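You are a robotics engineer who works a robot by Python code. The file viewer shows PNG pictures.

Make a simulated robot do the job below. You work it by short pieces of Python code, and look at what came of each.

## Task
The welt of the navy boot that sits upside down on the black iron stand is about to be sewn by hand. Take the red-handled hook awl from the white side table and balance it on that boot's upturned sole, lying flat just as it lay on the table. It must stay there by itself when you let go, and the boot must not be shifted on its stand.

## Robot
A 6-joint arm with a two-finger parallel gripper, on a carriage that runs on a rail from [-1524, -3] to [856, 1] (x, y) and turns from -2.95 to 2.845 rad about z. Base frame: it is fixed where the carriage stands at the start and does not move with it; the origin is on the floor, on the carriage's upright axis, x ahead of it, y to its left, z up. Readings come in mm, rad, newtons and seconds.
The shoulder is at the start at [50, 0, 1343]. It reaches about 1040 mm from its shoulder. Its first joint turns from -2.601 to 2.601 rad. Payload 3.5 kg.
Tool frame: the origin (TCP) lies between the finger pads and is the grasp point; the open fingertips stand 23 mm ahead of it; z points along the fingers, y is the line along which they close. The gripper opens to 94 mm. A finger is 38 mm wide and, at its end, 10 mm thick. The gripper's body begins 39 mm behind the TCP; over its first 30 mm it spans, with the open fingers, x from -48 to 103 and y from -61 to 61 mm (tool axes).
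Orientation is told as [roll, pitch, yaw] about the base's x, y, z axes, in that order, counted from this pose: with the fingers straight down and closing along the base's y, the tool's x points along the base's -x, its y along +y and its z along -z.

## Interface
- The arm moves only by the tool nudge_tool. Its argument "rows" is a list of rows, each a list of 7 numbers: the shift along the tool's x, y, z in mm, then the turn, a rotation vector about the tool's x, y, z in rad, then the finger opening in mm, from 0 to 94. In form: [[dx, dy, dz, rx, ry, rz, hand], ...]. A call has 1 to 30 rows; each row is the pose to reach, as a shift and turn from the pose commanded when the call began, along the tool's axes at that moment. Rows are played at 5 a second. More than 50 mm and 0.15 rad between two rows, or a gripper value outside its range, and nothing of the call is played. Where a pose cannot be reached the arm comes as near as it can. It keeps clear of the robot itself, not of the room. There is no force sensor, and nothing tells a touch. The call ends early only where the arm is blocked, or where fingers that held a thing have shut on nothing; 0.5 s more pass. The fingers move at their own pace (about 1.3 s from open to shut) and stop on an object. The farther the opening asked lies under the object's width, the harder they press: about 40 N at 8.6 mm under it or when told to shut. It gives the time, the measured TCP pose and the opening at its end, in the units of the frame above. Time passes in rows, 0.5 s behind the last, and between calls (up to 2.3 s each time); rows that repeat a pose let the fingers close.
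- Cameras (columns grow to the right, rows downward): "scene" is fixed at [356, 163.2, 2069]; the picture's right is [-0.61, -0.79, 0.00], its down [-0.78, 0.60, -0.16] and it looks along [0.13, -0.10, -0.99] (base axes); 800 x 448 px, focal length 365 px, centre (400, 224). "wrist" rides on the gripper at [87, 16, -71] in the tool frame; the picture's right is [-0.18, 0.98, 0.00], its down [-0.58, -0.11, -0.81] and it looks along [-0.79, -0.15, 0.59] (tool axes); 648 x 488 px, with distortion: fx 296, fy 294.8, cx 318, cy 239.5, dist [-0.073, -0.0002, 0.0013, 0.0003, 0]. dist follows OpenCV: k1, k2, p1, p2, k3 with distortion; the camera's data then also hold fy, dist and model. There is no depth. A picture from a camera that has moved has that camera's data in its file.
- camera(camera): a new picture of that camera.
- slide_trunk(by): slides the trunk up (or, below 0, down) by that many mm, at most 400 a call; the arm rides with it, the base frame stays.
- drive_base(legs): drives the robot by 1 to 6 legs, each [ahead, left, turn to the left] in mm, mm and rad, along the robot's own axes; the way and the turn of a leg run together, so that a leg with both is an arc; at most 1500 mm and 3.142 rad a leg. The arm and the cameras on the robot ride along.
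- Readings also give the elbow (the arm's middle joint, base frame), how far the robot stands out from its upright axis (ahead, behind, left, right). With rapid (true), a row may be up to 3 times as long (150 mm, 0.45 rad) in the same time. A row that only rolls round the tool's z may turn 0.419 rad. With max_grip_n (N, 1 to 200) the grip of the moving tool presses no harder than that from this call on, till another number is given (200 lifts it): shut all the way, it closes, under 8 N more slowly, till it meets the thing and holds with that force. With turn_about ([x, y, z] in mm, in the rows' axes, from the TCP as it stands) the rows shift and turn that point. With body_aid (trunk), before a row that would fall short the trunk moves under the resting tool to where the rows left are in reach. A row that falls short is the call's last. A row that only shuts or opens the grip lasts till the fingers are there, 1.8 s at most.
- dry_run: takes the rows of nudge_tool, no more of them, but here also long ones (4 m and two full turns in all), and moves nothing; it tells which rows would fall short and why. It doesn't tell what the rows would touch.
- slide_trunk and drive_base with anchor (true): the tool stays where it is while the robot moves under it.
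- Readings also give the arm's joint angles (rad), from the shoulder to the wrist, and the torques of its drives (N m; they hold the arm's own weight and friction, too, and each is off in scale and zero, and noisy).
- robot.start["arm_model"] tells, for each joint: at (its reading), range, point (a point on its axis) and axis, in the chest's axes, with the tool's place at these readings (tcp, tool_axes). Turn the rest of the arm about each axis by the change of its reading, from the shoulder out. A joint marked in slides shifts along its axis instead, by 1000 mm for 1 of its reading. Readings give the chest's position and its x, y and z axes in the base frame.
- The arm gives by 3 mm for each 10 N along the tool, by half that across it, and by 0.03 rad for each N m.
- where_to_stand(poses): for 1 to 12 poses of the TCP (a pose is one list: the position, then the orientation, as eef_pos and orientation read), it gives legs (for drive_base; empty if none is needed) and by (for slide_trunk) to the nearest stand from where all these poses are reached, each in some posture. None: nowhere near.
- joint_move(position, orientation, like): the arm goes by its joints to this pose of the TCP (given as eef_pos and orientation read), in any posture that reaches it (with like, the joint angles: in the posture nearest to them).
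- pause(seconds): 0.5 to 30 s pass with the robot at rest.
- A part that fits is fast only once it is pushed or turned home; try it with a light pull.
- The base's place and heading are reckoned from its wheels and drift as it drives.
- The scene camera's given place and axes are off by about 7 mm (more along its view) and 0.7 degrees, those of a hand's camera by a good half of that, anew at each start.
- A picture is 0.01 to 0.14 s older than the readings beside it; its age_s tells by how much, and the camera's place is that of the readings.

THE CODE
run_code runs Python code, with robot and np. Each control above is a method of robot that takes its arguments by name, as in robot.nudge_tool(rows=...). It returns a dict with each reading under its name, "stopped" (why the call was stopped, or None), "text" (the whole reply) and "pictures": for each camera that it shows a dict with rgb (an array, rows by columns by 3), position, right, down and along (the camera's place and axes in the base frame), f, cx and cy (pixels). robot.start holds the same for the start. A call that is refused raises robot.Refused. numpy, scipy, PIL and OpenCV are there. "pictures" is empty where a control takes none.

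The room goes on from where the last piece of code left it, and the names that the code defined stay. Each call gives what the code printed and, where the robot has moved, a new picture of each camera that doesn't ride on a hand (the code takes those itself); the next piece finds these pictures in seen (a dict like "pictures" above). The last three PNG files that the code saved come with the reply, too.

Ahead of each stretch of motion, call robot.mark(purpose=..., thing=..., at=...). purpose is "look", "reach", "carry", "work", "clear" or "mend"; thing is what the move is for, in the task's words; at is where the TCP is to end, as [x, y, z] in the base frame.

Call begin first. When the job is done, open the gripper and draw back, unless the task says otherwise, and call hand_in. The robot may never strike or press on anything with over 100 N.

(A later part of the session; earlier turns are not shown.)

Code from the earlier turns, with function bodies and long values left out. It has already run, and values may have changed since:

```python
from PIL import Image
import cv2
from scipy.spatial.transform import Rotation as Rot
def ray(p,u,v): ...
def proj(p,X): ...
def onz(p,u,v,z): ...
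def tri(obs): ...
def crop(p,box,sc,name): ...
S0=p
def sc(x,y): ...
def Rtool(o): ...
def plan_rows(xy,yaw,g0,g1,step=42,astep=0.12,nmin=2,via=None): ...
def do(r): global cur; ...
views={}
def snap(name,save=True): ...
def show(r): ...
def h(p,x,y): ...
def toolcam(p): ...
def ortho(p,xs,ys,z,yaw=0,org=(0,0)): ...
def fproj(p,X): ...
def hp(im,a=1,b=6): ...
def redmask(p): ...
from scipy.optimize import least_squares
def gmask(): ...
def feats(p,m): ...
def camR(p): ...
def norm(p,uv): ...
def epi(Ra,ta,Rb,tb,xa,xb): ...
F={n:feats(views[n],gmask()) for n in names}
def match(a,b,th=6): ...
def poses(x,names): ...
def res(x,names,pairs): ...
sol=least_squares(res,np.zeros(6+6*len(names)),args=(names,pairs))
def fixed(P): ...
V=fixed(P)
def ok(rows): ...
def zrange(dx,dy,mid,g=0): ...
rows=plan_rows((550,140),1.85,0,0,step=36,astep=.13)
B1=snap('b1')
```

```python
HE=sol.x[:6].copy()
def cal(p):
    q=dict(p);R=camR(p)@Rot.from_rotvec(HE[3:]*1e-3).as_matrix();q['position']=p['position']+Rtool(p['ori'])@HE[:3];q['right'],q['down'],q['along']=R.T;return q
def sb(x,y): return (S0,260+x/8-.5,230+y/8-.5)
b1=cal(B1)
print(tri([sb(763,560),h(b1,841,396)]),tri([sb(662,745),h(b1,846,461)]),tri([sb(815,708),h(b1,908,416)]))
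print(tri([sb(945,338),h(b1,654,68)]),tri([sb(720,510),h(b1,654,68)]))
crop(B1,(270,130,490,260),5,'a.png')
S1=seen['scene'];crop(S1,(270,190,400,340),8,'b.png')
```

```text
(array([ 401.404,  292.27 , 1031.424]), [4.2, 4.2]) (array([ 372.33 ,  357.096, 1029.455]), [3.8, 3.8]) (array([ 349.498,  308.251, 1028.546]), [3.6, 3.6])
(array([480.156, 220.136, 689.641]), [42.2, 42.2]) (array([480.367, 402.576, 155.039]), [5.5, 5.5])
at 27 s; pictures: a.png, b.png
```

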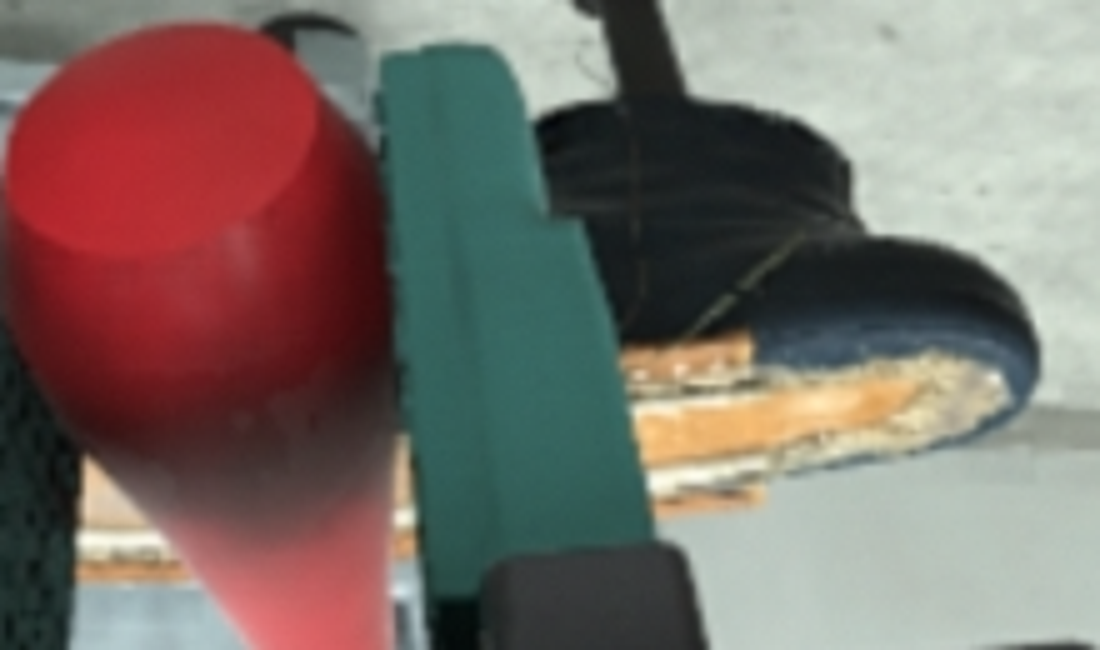

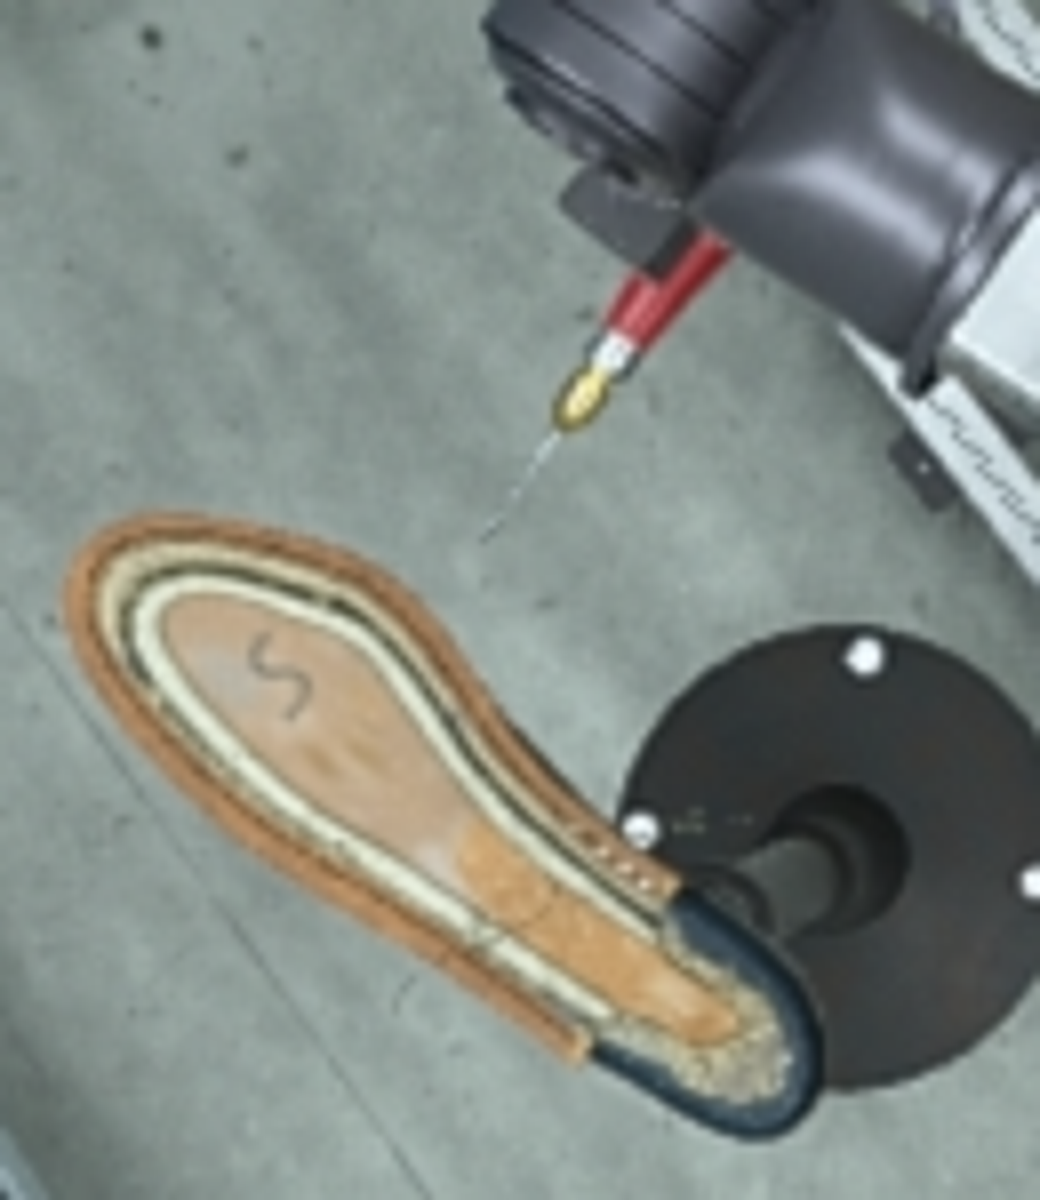

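```python
rows=plan_rows((548,338),2.35,0,0,step=32,astep=.1)
dr=robot.dry_run(rows=rows)['text'];print(len(rows),dr)
if 'every row' in dr:
    robot.mark(purpose='carry',thing='red-handled hook awl',at=[548,338,1210])
    do(robot.nudge_tool(rows=rows))
    B2=snap('b2')
```

```text
10 every row is in reach
time: 28.9
eef_pos: [547.2, 337.5, 1209.8]
orientation: [-0.004, -0.002, 2.354]
finger_gap: 31.5
joint angles: [-0.668, 0.0, 0.073, 0.07, 0.003, -1.567, -1.686]
joint torques: [0.57, -0.14, -0.5, -0.28, 0.06, 0.06, -0.04]
elbow: [468.6, 276.3, 1383.9]
joints allow a turn about the tool's z of: [4.538, -1.222]
trunk travel left (down, up): [-907.0, 63.0]
robot x, y, heading: [69.4, 3.3, 0.0]
stands out: [997.0, 1804.0, 391.0, 218.0]
chest position: [69.8, -0.0, 1382.4]
chest axes: [[1.0, -0.0019, 0.0], [0.0019, 1.0, -0.0001], [0.0, 0.0001, 1.0]]
at 29 s; pictures: scene, b2.png
```

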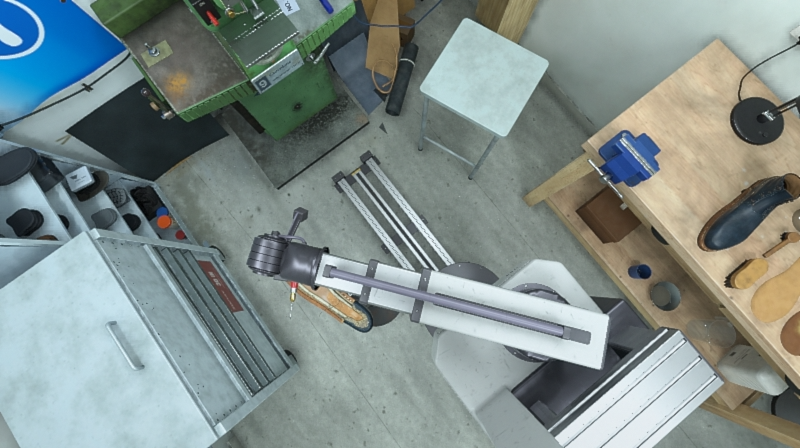

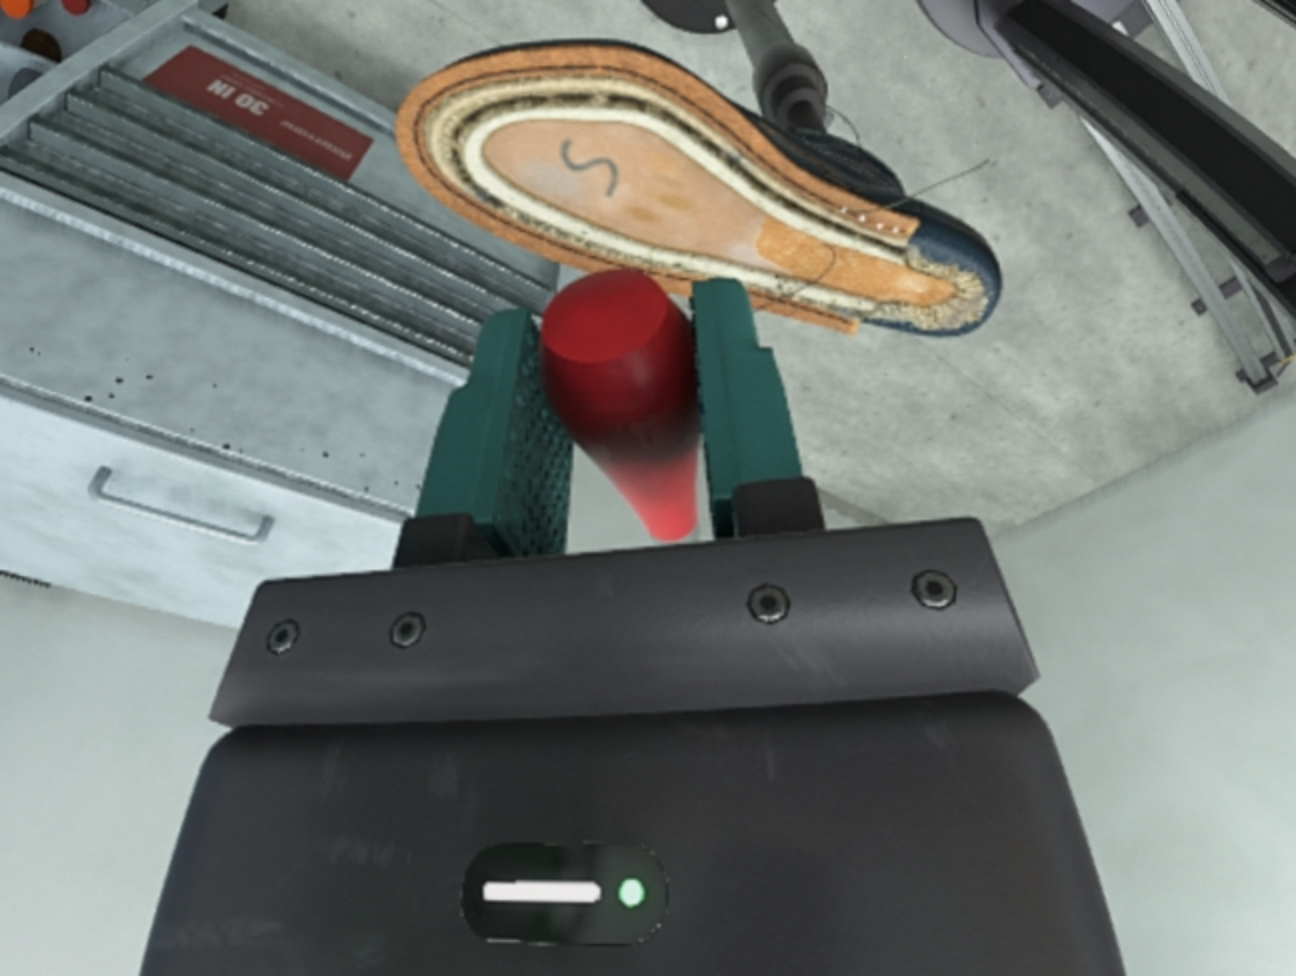

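```python
b2=cal(B2)
crop(B2,(190,10,510,180),5,'a.png')
for nm,a,b in [('S top',(345,316),(567,143)),('S bot',(367,398),(608,194)),('weltend',(763,560),(920,220)),('weltend2',(662,745),(855,333)),('shank end',(815,708),(955,290)),('shank start',(538,535),(757,240))]:
    print(nm,tri([sb(*a),h(b2,*b)]))
print(tri([h(b1,841,396),h(b2,920,220)]),tri([h(b1,846,461),h(b2,855,333)]),tri([h(b1,908,416),h(b2,955,290)]))
xs=np.arange(280,660,.3);ys=np.arange(440,250,-.3)
def grid(im,xs,ys,st=20):
    im=im.copy()
    for x in range(int(np.ceil(xs.min()/st))*st,int(xs.max()),st):
        i=int(np.argmin(abs(xs-x)));cv2.line(im,(i,0),(i,8),(255,0,0));cv2.putText(im,str(x),(i-14,22),0,.4,(255,0,0))
        for y in range(int(np.ceil(ys.min()/st))*st,int(ys.max()),st):
            j=int(np.argmin(abs(ys-y)));cv2.circle(im,(i,j),1,(0,0,255),-1);cv2.putText(im,str(y),(0,j+4),0,.4,(255,0,0))
    return im
Image.fromarray(np.vstack([grid(ortho(v,xs,ys,1030),xs,ys) for v in (b2,S0)])).save('b.png')
```

```text
S top (array([ 556.114,  357.437, 1049.411]), [5.9, 5.9])
S bot (array([ 529.843,  369.753, 1040.693]), [6.2, 6.2])
weltend (array([ 399.001,  299.477, 1021.324]), [8.5, 8.5])
weltend2 (array([ 371.276,  363.17 , 1025.759]), [7.8, 7.8])
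shank end (array([ 347.376,  314.189, 1020.455]), [7.3, 7.3])
shank start (array([ 455.695,  354.252, 1025.146]), [6.8, 6.8])
(array([ 396.047,  308.726, 1017.563]), [0.1, 0.1]) (array([ 366.35 ,  374.01 , 1018.232]), [0.6, 0.6]) (array([ 343.174,  322.464, 1016.907]), [0.4, 0.4])
at 29 s; pictures: a.png, b.png
```

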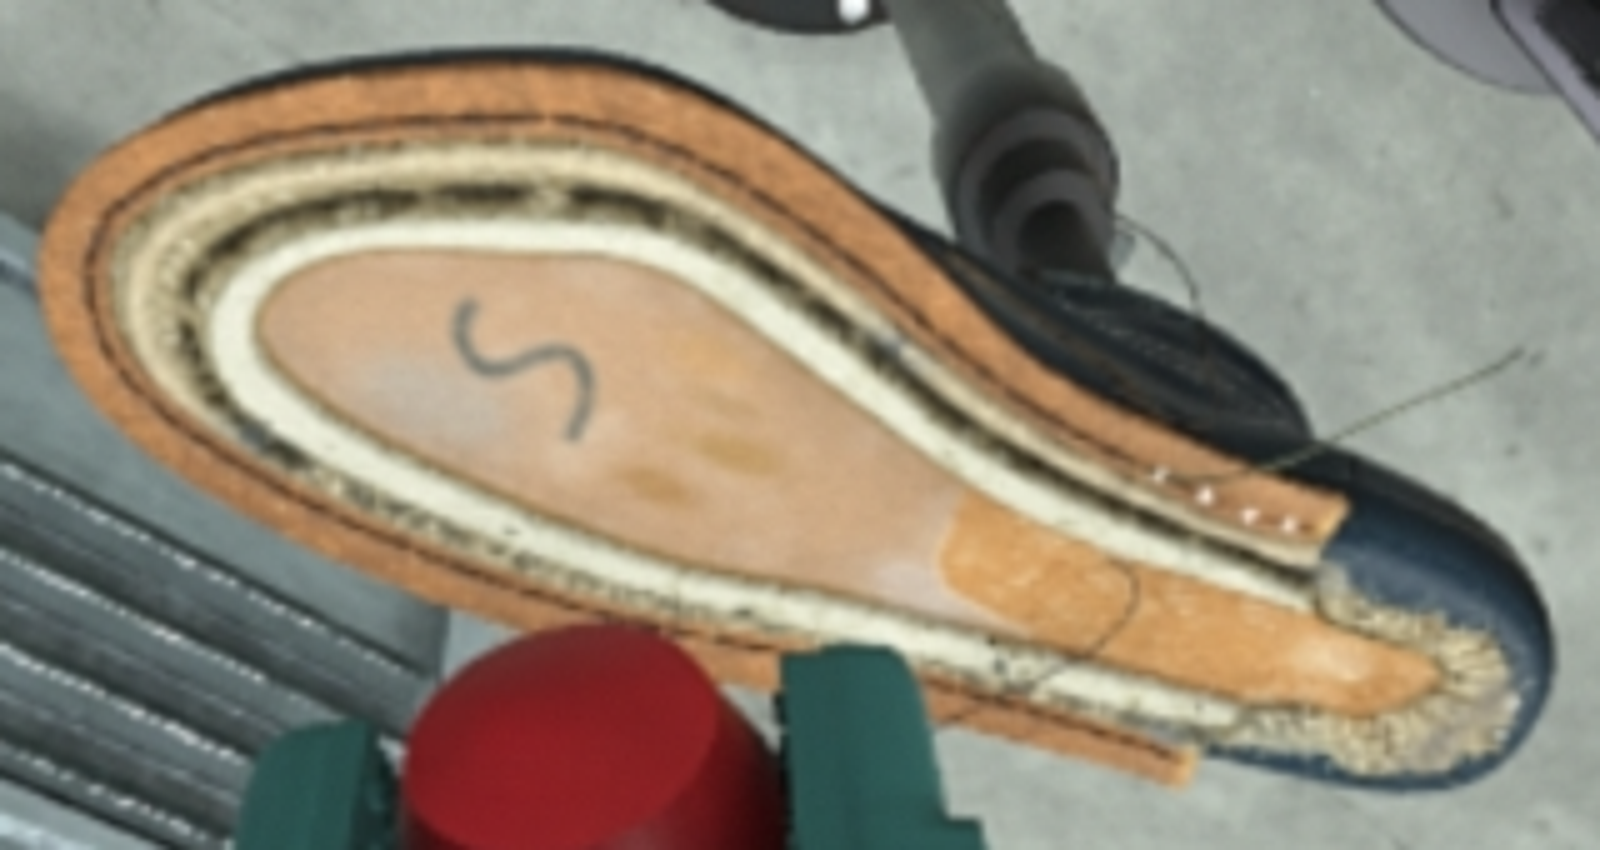

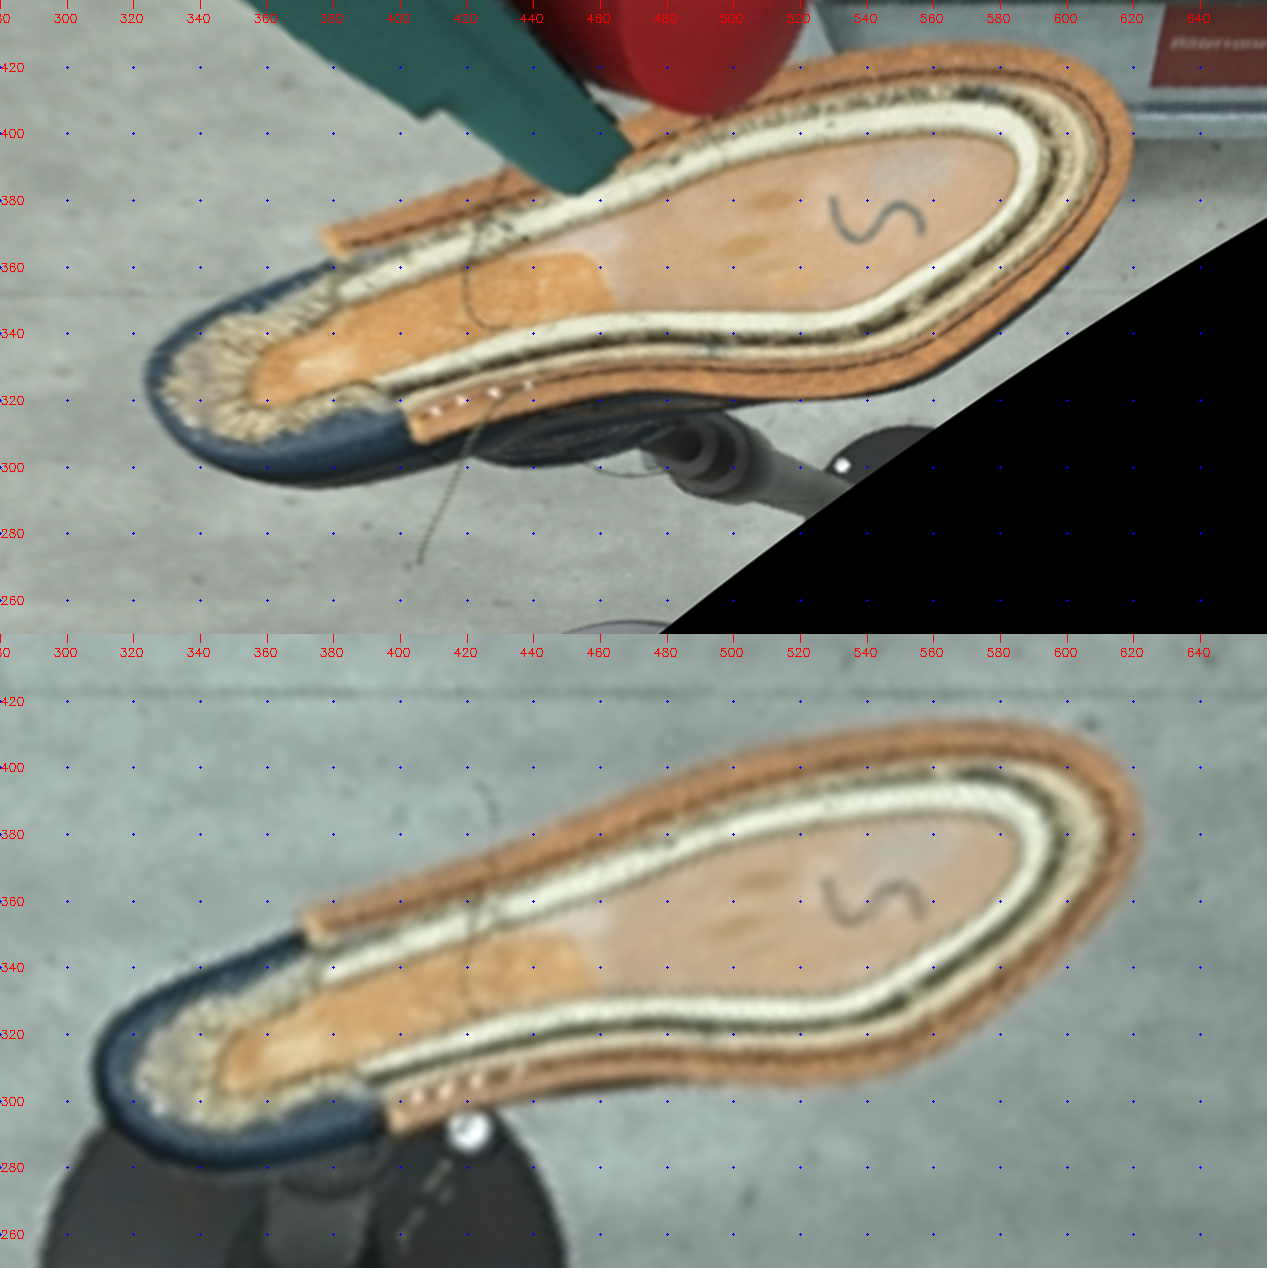

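```python
rows=plan_rows((548,380),np.pi+0.275,0,0,step=32,astep=.12)
dr=robot.dry_run(rows=rows)['text'];print(len(rows),dr)
if 'every row' in dr:
    robot.mark(purpose='carry',thing='red-handled hook awl',at=[548,380,1210])
    do(robot.nudge_tool(rows=rows))
    B3=snap('b3');b3=cal(B3)
    Image.fromarray(np.vstack([grid(ortho(v,xs,ys,1020),xs,ys) for v in (b2,b3)])).save('b.png')
```

```text
14 every row is in reach
time: 32.3
eef_pos: [547.1, 378.7, 1211.0]
orientation: [0.0, 0.0, -2.867]
finger_gap: 31.5
joint angles: [-0.728, 0.0, 0.087, 0.084, 0.0, -1.571, -2.691]
joint torques: [-0.29, -0.09, -0.2, -0.14, -0.05, 0.04, 0.05]
elbow: [472.4, 313.3, 1381.3]
joints allow a turn about the tool's z of: [5.585, -0.175]
trunk travel left (down, up): [-907.0, 63.0]
robot x, y, heading: [69.4, 3.3, 0.0]
stands out: [997.0, 1804.0, 434.0, 219.0]
chest position: [69.9, -0.1, 1382.4]
chest axes: [[1.0, -0.0019, 0.0], [0.0019, 1.0, 0.0], [0.0, 0.0, 1.0]]
at 32 s; pictures: scene, b3.png, b.png
```

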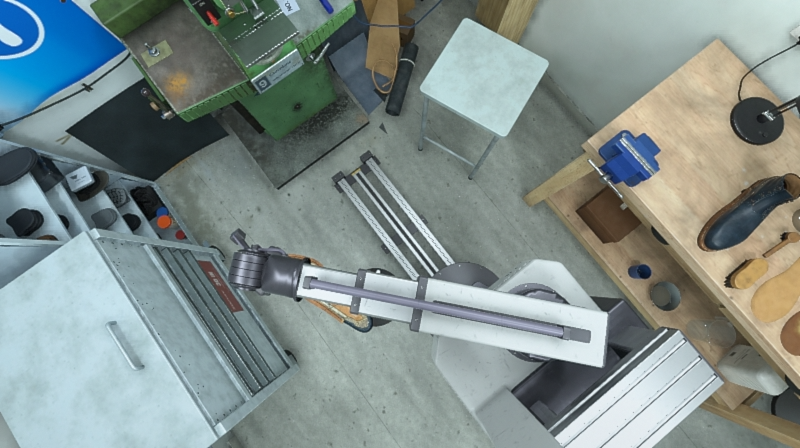

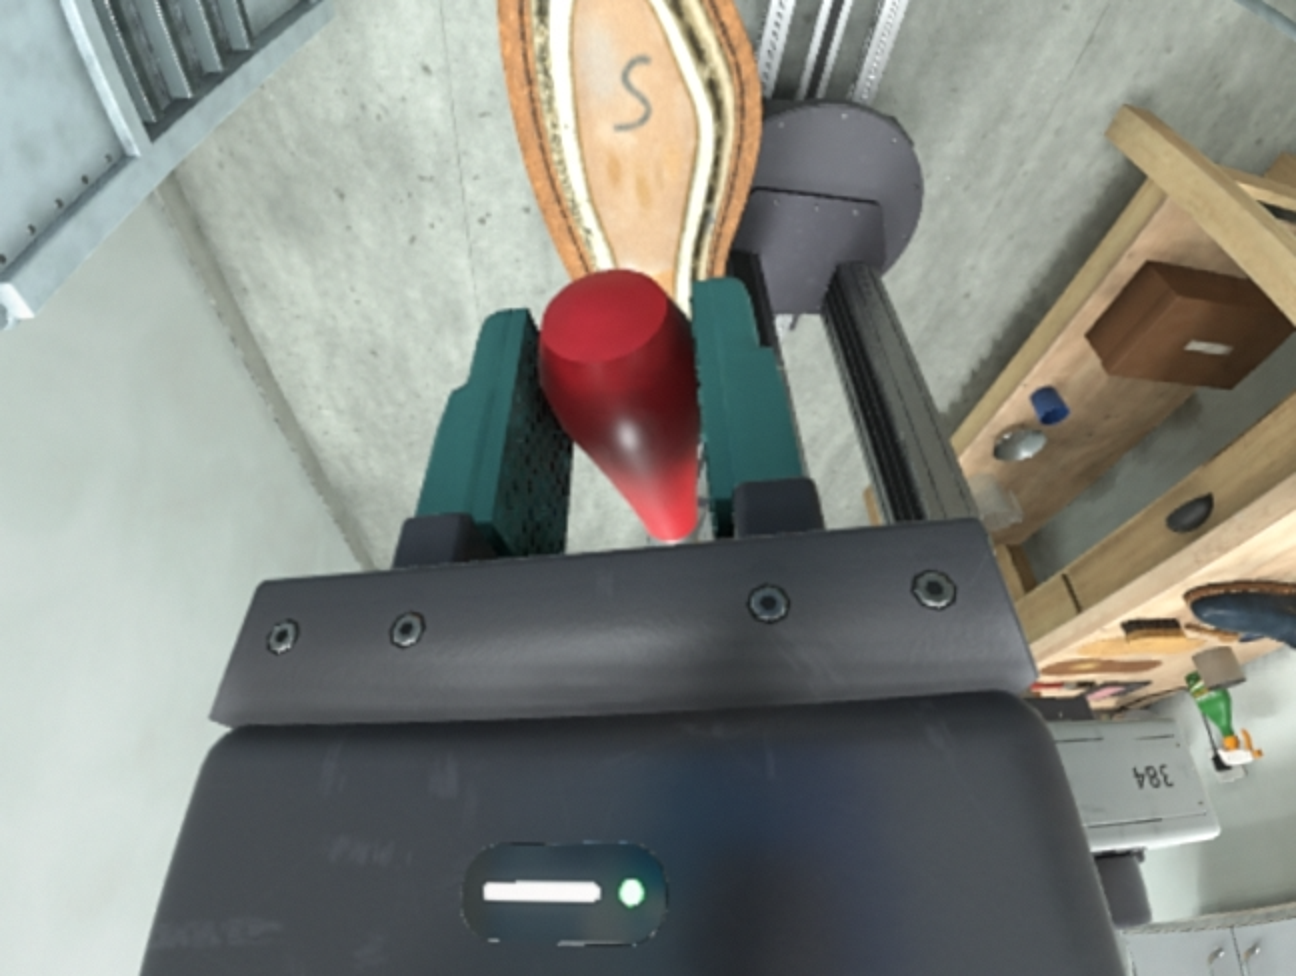

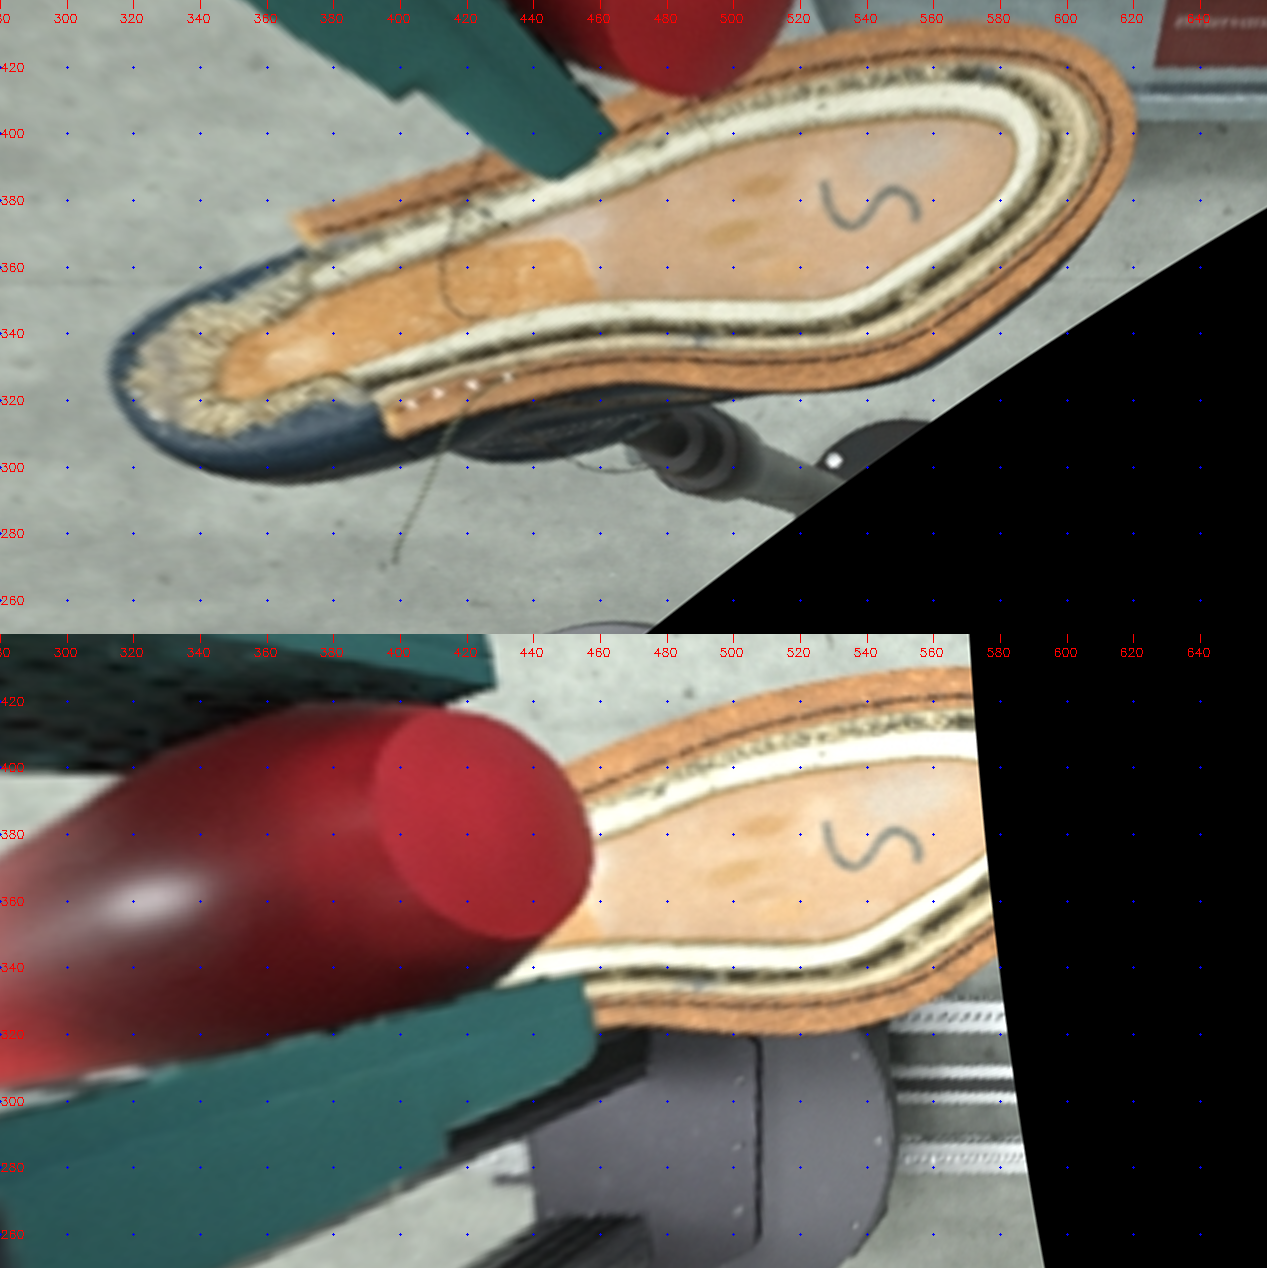

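```python
def omatch(pa,pb,z,xr,yr,step=5,half=6,srch=6,res_=.33,mask=None,minc=.75):
    xs=np.arange(xr[0]-20,xr[1]+20,res_);ys=np.arange(yr[0]-20,yr[1]+20,res_)
    def prep(p):
        im=ortho(p,xs,ys,z).astype(np.float32);return cv2.GaussianBlur(im,(0,0),1)-cv2.GaussianBlur(im,(0,0),12)
    def msk(p):
        q=dict(p);q['rgb']=mask;return ortho(q,xs,ys,z)>250
    A,B=prep(pa),prep(pb);M=msk(pa)&msk(pb);hh=int(half/res_);ss=int(srch/res_);out=[]
    for x in np.arange(*xr,step):
        for y in np.arange(*yr,step):
            i=int((x-xs[0])/res_);j=int((y-ys[0])/res_)
            if not M[j-hh-6:j+hh+7,i-hh-6:i+hh+7].all(): continue
            m=cv2.matchTemplate(B[j-hh-ss:j+hh+ss+1,i-hh-ss:i+hh+ss+1],A[j-hh:j+hh+1,i-hh:i+hh+1],cv2.TM_CCOEFF_NORMED)
            _,mx,_,(u,v)=cv2.minMaxLoc(m)
            if mx<minc or min(u,v)<2 or max(u,v)>2*ss-2: continue
            g=np.array([m[v,u+1]-m[v,u-1],m[v+1,u]-m[v-1,u]])/2;xy=(m[v+1,u+1]+m[v-1,u-1]-m[v+1,u-1]-m[v-1,u+1])/4
            H=np.array([[m[v,u+1]+m[v,u-1]-2*mx,xy],[xy,m[v+1,u]+m[v-1,u]-2*mx]]);ev=-np.linalg.eigvalsh(H).max()
            if ev<.004: continue
            d=(np.array([u,v])-ss-np.linalg.solve(H,g))*res_
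            out.append([*fproj(pa,[xs[i],ys[j],z])[0],*fproj(pb,[xs[i]+d[0],ys[j]+d[1],z])[0],mx,ev])
    return np.array(out)
def gmask2():
    m=np.full((488,648),255,np.uint8)
    poly=np.array([(125,976),(200,700),(250,570),(385,555),(470,305),(535,300),(560,270),(630,258),(680,275),(750,270),(785,350),(835,520),(990,510),(1050,680),(1135,976)])//2
    cv2.fillPoly(m,[poly.astype(np.int32)],0);return m
m23=omatch(b2,b3,1023,(440,580),(315,435),mask=gmask2())
def tris(pa,pb,m): 
    o=[tri([(pa,*r[:2]),(pb,*r[2:4])]) for r in m];return np.array([[*a,b[0]] for a,b in o])
X=tris(b2,b3,m23);print(len(X),np.median(X[:,3]))
def drawz(p,X,name,z=1023):
    xs=np.arange(420,630,.16);ys=np.arange(440,305,-.16);im=grid(ortho(p,xs,ys,z),xs,ys)
    for x,y,zz,_ in X: cv2.putText(im,'%.1f'%(zz-1000),(int((x-420)/.16)-14,int((440-y)/.16)+4),0,.36,(0,0,160),1,cv2.LINE_AA)
    Image.fromarray(im).save(name)
drawz(b2,X,'a.png')
```

```text
117 0.5
at 32 s; pictures: a.png
```

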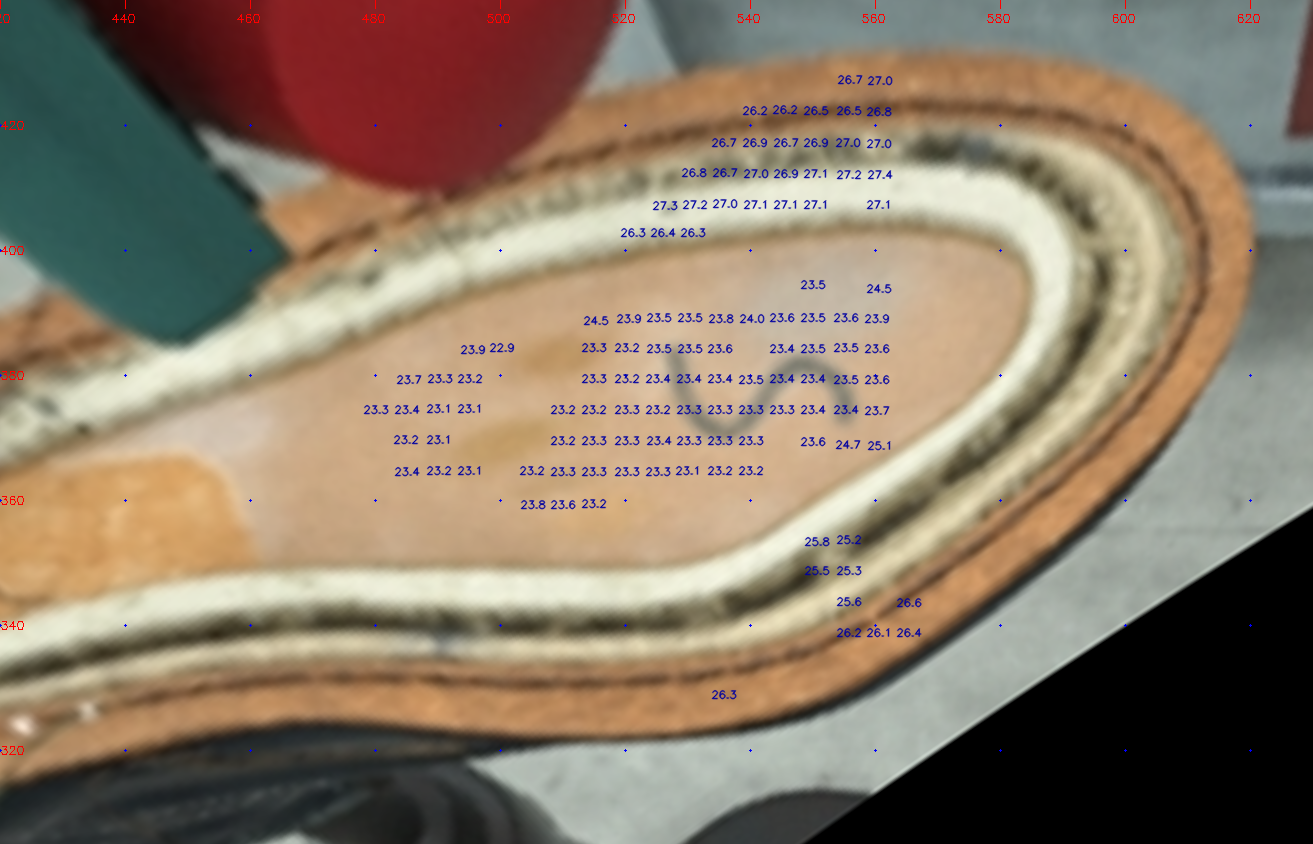

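```python
robot.mark(purpose='carry',thing='red-handled hook awl',at=[548,380,1100])
do(robot.slide_trunk(by=-110))
B4=snap('b4');b4=cal(B4)
```

```text
time: 34.1
eef_pos: [546.6, 379.3, 1098.9]
orientation: [0.0, 0.0, -2.867]
finger_gap: 31.5
joint angles: [-0.728, 0.0, 0.087, 0.084, 0.0, -1.571, -2.691]
joint torques: [0.19, -0.1, -0.08, 0.09, -0.01, 0.07, -0.02]
elbow: [472.6, 312.8, 1273.5]
trunk travel left (down, up): [-797.0, 173.0]
robot x, y, heading: [69.4, 3.3, 0.0]
stands out: [997.0, 1804.0, 434.0, 219.0]
chest position: [69.0, -0.1, 1272.4]
chest axes: [[1.0, -0.0019, 0.0], [0.0019, 1.0, 0.0001], [0.0, -0.0001, 1.0]]
at 34 s; pictures: scene, b4.png
```

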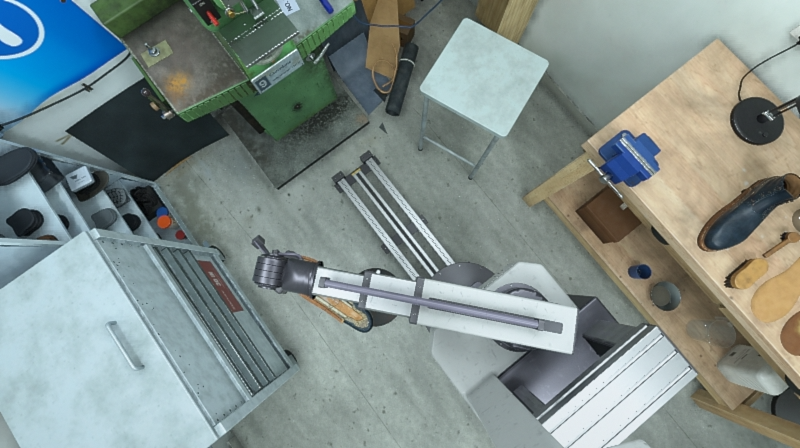

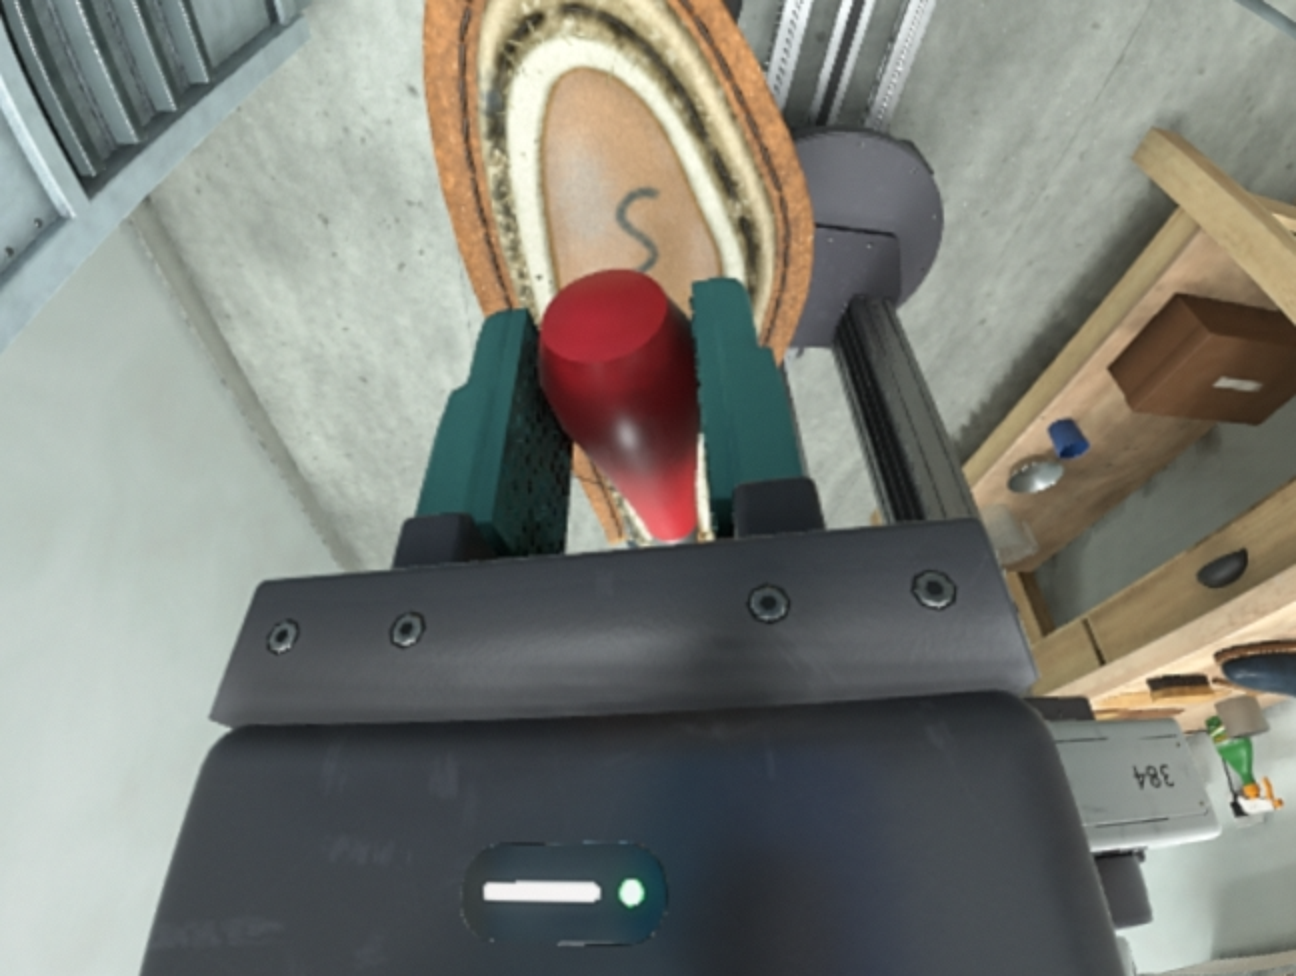

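```python
for n in ('t5','t6','b1','b2','b3','b4'): F[n]=feats(views[n],gmask2())
names=['s','t0','t1','t2','t3','t4','t5','t6','b1','b2','b3','b4']
def addpair(a,b,m): return (a,b,norm(views[a],m[:,:2]),norm(views[b],m[:,2:4]))
def allpairs(names):
    ps=[match(a,b) for i,a in enumerate(names) for b in names[i+1:] if np.linalg.norm(views[a]['position']-views[b]['position'])>8]
    return [(a,b,x[:200],y[:200]) if len(x)<=200 else (a,b,x[::2],y[::2]) for a,b,x,y in filter(None,ps) if len(x)>=10]
pairs=allpairs(names)
m34=omatch(b3,b4,1024,(480,600),(315,435),mask=gmask2(),step=4,half=5);m24=omatch(b2,b4,1024,(480,620),(315,435),mask=gmask2(),step=4,half=5)
tm=gmask2()&gmask()
mt=omatch(V['t3'],V['t4'],698,(745,860),(-640,-505),mask=gmask(),step=8,half=8,minc=.6);print(len(mt),len(m34),len(m24))
mt2=omatch(V['t2'],V['t3'],698,(745,880),(-640,-505),mask=gmask(),step=8,half=8,minc=.6);print(len(mt2))
pairs+=[addpair('b2','b3',m23),addpair('b3','b4',m34),addpair('b2','b4',m24)]
print([(a,b,len(x)) for a,b,x,_ in pairs])
trunk={'s':0,'t0':0,'t1':0,'t2':-310,'t3':-310,'t4':-441,'t5':-441,'t6':39,'b1':39,'b2':39,'b3':39,'b4':-71}
ties=[('t1','t2'),('t3','t4'),('t4','t5'),('b3','b4')]
def res2(x,names,pairs):
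    r=[res(x,names,pairs)];P=poses(x,names)
    for a,b in ties:
        r.append((P[b][1]-P[a][1]-[0,0,trunk[b]-trunk[a]])/[.4,.4,.2])
    z=np.array([P[n][1][2]-trunk[n] for n in names]);r.append((z-z.mean())/.5)
    return np.concatenate(r)
x0=np.zeros(6+6*len(names));x0[:6]=HE
sol2=least_squares(res2,x0,args=(names,pairs),max_nfev=40);print(sol2.x.reshape(-1,6))
P=poses(sol2.x,names);V=fixed(P)
for n in names: print(n,P[n][1],round(P[n][1][2]-trunk[n],2))
def infloor(X): return (abs(X[:,1]-(378+.25*(X[:,0]-545)))<11)&(X[:,0]>480)&(X[:,0]<562)
for a,b,m in [('b2','b3',m23),('b3','b4',m34),('b2','b4',m24)]:
    X=tris(V[a],V[b],m);k=infloor(X);print(a,b,k.sum(),np.median(X[k,2]),X[k,2].std(),np.median(X[:,3]))
drawz(V['b4'],X,'a.png')
for a,b,m in [('t3','t4',mt),('t2','t3',mt2)]:
    if len(m): X=tris(V[a],V[b],m);print(a,b,np.percentile(X[:,2],[25,50,75]),np.median(X[:,3]))
print('butt',tri([(V['t2'],255+29-.5,160+18.5-.5),h(V['t3'],622,65),(V['t4'],240+404/6-.5,110+285/6-.5)]))
```

```text
58 100 125
48
[('s', 't0', 205), ('s', 't1', 166), ('s', 't2', 130), ('s', 't3', 65), ('s', 't4', 40), ('s', 't5', 41), ('s', 't6', 91), ('s', 'b1', 78), ('t0', 't1', 199), ('t0', 't2', 155), ('t0', 't3', 69), ('t0', 't4', 55), ('t0', 't5', 59), ('t0', 't6', 116), ('t0', 'b1', 70), ('t1', 't2', 193), ('t1', 't3', 164), ('t1', 't4', 91), ('t1', 't5', 89), ('t1', 't6', 153), ('t1', 'b1', 59), ('t2', 't3', 122), ('t2', 't4', 185), ('t2', 't5', 177), ('t2', 't6', 113), ('t2', 'b1', 31), ('t3', 't4', 109), ('t3', 't5', 107), ('t3', 't6', 121), ('t3', 'b1', 22), ('t4', 't6', 79), ('t4', 'b1', 10), ('t5', 't6', 91), ('t6', 'b1', 49), ('b1', 'b2', 62), ('b1', 'b3', 60), ('b1', 'b4', 35), ('b2', 'b3', 33), ('b2', 'b4', 31), ('b3', 'b4', 200), ('b2', 'b3', 117), ('b3', 'b4', 100), ('b2', 'b4',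 125)]
[[ 0.421  1.532 -2.666  1.23   8.454 -1.809]
 [ 1.073  0.203 -0.406  0.146 -2.192  0.05 ]
 [ 0.421  0.285  0.778  0.665 -0.459 -0.391]
 [ 0.106  0.349 -0.354 -0.108 -0.592 -0.493]
 [-0.153 -0.127 -0.597 -0.076  0.84   1.756]
 [-0.135 -0.364 -0.199  0.015  0.382 -0.66 ]
 [-0.629 -0.499  1.483 -0.099  1.107  0.602]
 [-0.391  1.031 -1.029 -0.886 -0.156  0.355]
 [-0.063 -0.505 -0.115 -1.605  0.578  0.086]
 [ 0.087 -0.209  0.474  0.049 -0.762 -0.775]
 [ 0.659 -1.513 -0.012  0.627  1.373  0.37 ]
 [-0.277  0.91  -0.226  0.711 -0.353 -0.155]
 [-0.7    0.438  0.204 -1.989 -1.581 -0.726]]
s [ 263.853 -344.168 1246.162] 1246.16
t0 [ 331.904 -344.485 1246.146] 1246.15
t1 [ 568.912 -443.009 1246.304] 1246.3
t2 [ 568.948 -442.886  936.26 ] 1246.26
t3 [ 697.482 -476.98   935.966] 1245.97
t4 [ 697.789 -477.016  804.948] 1245.95
t5 [ 698.129 -477.085  805.037] 1246.04
t6 [ 698.556 -477.221 1285.151] 1246.15
b1 [ 556.026   51.186 1284.944] 1245.94
b2 [ 596.167  261.497 1285.446] 1246.45
b3 [ 636.444  386.85  1285.14 ] 1246.14
b4 [ 636.221  386.877 1175.169] 1246.17
b2 b3 53 1016.0392306181307 0.3540627294026521 0.0
b3 b4 22 1016.1448963313383 0.29361506112053576 0.0
b2 b4 22 1016.2975745404982 0.2502829611688206 0.1
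t3 t4 [699.54  699.688 699.802] 0.1
t2 t3 [698.199 698.667 698.969] 0.1
butt (array([ 767.998, -476.391,  715.243]), [0.4, 0.3, 0.4])
at 34 s; pictures: a.png
```

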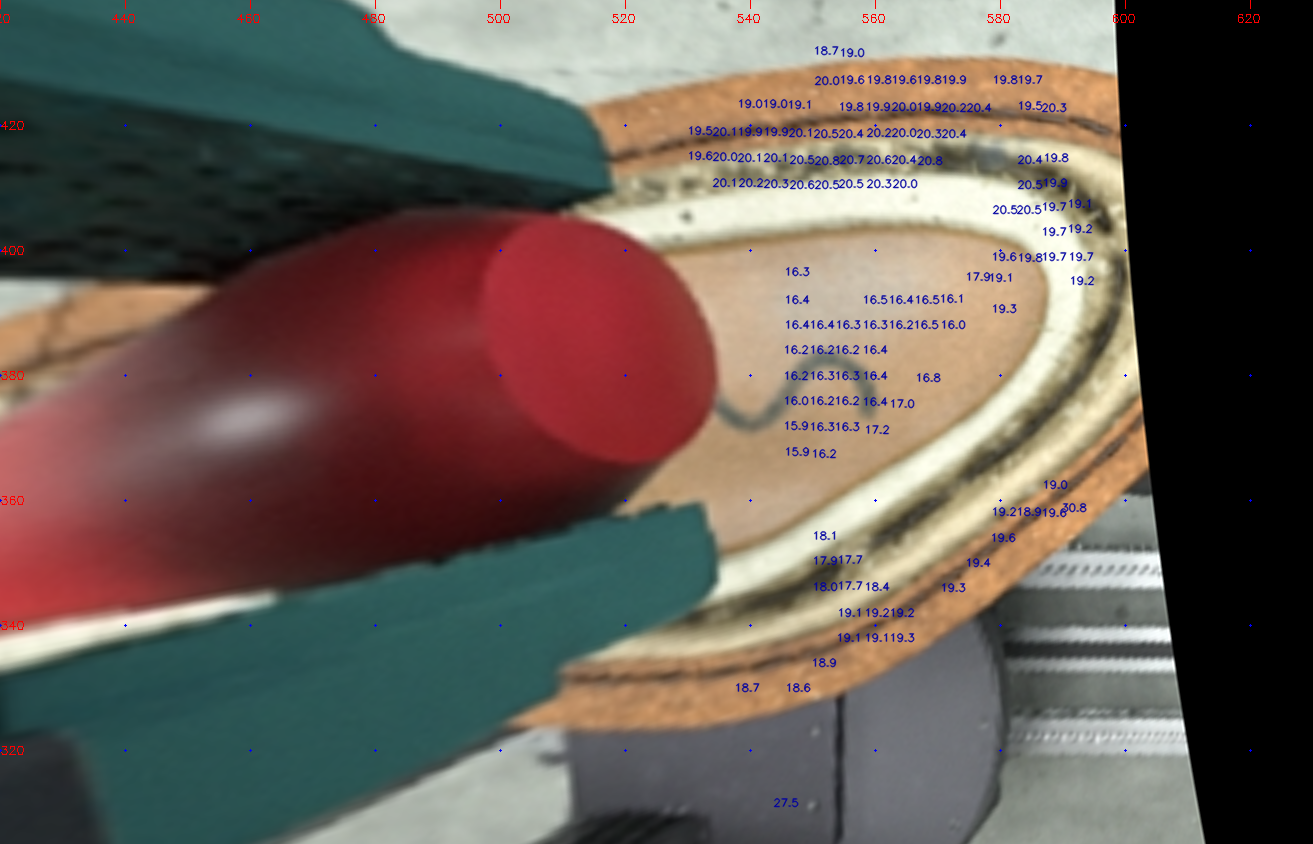

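```python
cam_t=np.array([87,16.3,-71.4])+sol2.x[:3]
def tcp_of(n): return V[n]['position']-Rtool(views[n]['ori'])@cam_t
print(tcp_of('t4'),tcp_of('b4'))
R4=Rtool(views['t4']['ori'])
for nm,obs in [('tip',[h(V['t1'],640,256),h(V['t2'],642,504),h(V['t3'],682,373)]),('brass',[h(V['t1'],627,217),h(V['t2'],624,473),h(V['t3'],669,308)]),('butt',[h(V['t3'],622,65),(V['t4'],240+404/6-.5,110+285/6-.5)])]:
    X,e=tri(obs);print(nm,X,R4.T@(X-tcp_of('t4')),e)
print(tri([h(V['b1'],841,396),h(V['b2'],920,220)]),tri([h(V['b1'],846,461),h(V['b2'],855,333)]),tri([h(V['b1'],908,416),h(V['b2'],955,290)]))
m12=omatch(V['b1'],V['b2'],1018,(310,440),(300,390),mask=gmask2(),step=6,half=6,minc=.6)
if len(m12): print(tris(V['b1'],V['b2'],m12).round(1))
xs=np.arange(380,640,.2);ys=np.arange(440,300,-.2)
im=grid(ortho(V['b2'],xs,ys,1016.3),xs,ys)
prof=np.array([(0,11.6),(12,16),(22,16),(50,11.5),(85,7.5),(103,7.5),(112,3),(112,1),(157,1)])
for c,yaw,col in [(tcp_of('b4')[:2],3.416,(255,0,0)),((553,383.5),3.405,(0,120,0))]:
    a=np.array([np.cos(yaw),np.sin(yaw)]);b=np.array([-a[1],a[0]])
    pts=np.array([np.array(c)+a*(s_-19)+b*r for s_,r in prof]+[np.array(c)+a*(s_-19)-b*r for s_,r in prof[::-1]])
    cv2.polylines(im,[np.c_[(pts[:,0]-380)/.2,(440-pts[:,1])/.2].astype(np.int32)],True,col,1,cv2.LINE_AA)
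Image.fromarray(im).save('a.png')
```

```text
[ 787.291 -473.576  731.303] [ 547.24   380.337 1101.104]
tip [ 919.575 -437.46   701.088] [-136.917    3.879   30.904] [0.2, 0.4, 0.4]
brass [ 870.719 -450.05   709.868] [-86.514   3.171  21.87 ] [0.5, 0.8, 0.4]
butt [ 767.405 -476.587  716.569] [20.109  1.747 14.635] [0.0, 0.0]
(array([ 397.849,  306.279, 1018.625]), [0.1, 0.1]) (array([ 368.327,  371.453, 1018.901]), [0.7, 0.7]) (array([ 345.263,  320.022, 1017.902]), [0.4, 0.4])
[[ 312.9  344.6 1020.6    0.5]
 [ 311.1  357.2 1021.5    1.5]
 [ 314.5  324.9 1017.4    0.5]
 [ 320.5  324.9 1017.6    0.7]
 [ 320.6  330.6 1018.     0.8]
 [ 320.5  336.6 1017.9    0.8]
 [ 326.3  313.1 1017.1    0.7]
 [ 326.7  319.  1017.4    0.6]
 [ 326.6  325.  1017.5    0.7]
 [ 326.8  330.8 1017.7    0.7]
 [ 326.3  337.2 1017.3    0.8]
 [ 332.1  313.3 1017.     0.8]
 [ 332.9  318.5 1018.1    0.8]
 [ 333.   324.4 1018.1    0.8]
 [ 332.6  331.  1017.5    0.7]
 [ 332.   337.4 1017.3    1. ]
 [ 331.9  343.5 1017.3    1.1]
 [ 338.6  312.6 1017.7    0.8]
 [ 338.9  318.6 1017.9    0.7]
 [ 337.6  326.1 1016.6    0.9]
 [ 338.2  331.2 1017.5    1. ]
 [ 338.6  336.7 1018.     1. ]
 [ 337.7  343.7 1017.1    1.1]
 [ 342.7  308.9 1015.3    0.7]
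 [ 344.7  312.4 1017.8    0.7]
 [ 344.5  319.  1017.6    0.8]
 [ 343.1  326.9 1015.7    0.7]
 [ 344.   331.4 1017.2    0.9]
 [ 344.4  336.9 1017.6    0.8]
 [ 343.6  370.4 1012.9    1.4]
 [ 348.6  309.1 1015.     0.6]
 [ 349.7  313.8 1016.3    0.5]
 [ 348.7  327.4 1015.     0.6]
 [ 349.7  331.9 1016.7    0.8]
 [ 349.8  337.7 1017.     1. ]
 [ 349.5  344.  1016.7    1. ]
 [ 355.5  308.  1016.6    1.2]
 [ 356.2  313.4 1017.     0.8]
 [ 354.5  322.8 1013.1    0.1]
 [ 354.   328.9 1013.7    0.6]
 [ 355.   333.5 1015.     0.6]
 [ 355.8  338.  1016.7    1. ]
 [ 356.1  343.6 1017.     0.9]
 [ 359.4  304.4 1014.5    1.7]
 [ 362.1  313.4 1016.9    0.8]
 [ 362.   320.1 1016.3    0.6]
 [ 361.3  327.1 1015.4    0.6]
 [ 360.9  333.5 1015.2    0.8]
 [ 361.5  338.4 1016.4    1. ]
 [ 362.   343.7 1016.9    1. ]
 [ 362.3  349.2 1017.9    1.3]
 [ 364.   371.2 1018.8    0.4]
 [ 362.8  378.7 1017.8    0.8]
 [ 366.9  309.  1015.3    0.9]
 [ 368.2  319.6 1016.9    0.7]
 [ 367.   339.2 1015.7    1.1]
 [ 367.8  343.9 1016.8    1. ]
 [ 368.5  349.2 1017.7    1. ]
 [ 368.3  355.5 1017.4    0.9]
 [ 367.2  368.7 1016.7    1.5]
 [ 368.7  373.  1017.6    0.7]
 [ 369.   378.4 1018.     0.7]
 [ 374.4  319.2 1017.4    0.9]
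 [ 371.5  331.6 1009.5    1.2]
 [ 371.6  335.9 1012.5    0.4]
 [ 371.7  341.5 1013.1    0.7]
 [ 372.9  345.6 1015.1    0.8]
 [ 374.3  349.5 1017.4    0.9]
 [ 374.7  354.9 1017.7    0.7]
 [ 374.5  361.8 1016.5    0.2]
 [ 374.8  367.4 1016.7    0.1]
 [ 374.8  372.8 1017.7    0.7]
 [ 379.2  314.2 1016.5    1.3]
 [ 380.3  319.2 1017.5    0.9]
 [ 377.7  341.3 1013.7    1. ]
 [ 378.7  345.7 1015.1    1. ]
 [ 384.1  310.2 1014.     0.9]
 [ 385.7  313.8 1016.7    1. ]
 [ 386.8  318.9 1017.5    0.5]
 [ 387.3  324.2 1018.     0.4]
 [ 392.9  312.6 1017.7    0.7]
 [ 393.3  318.3 1018.1    0.6]
 [ 393.3  341.9 1018.5    0.8]
 [ 398.5  307.  1017.3    0.8]
 [ 398.9  312.6 1017.6    0.7]
 [ 399.4  318.1 1018.3    0.6]
 [ 402.4  305.9 1011.2    0.3]
 [ 404.6  313.  1017.3    0.7]
 [ 405.3  318.1 1018.3    0.6]
 [ 410.1  308.3 1015.5    0.3]]
at 34 s; pictures: a.png
```

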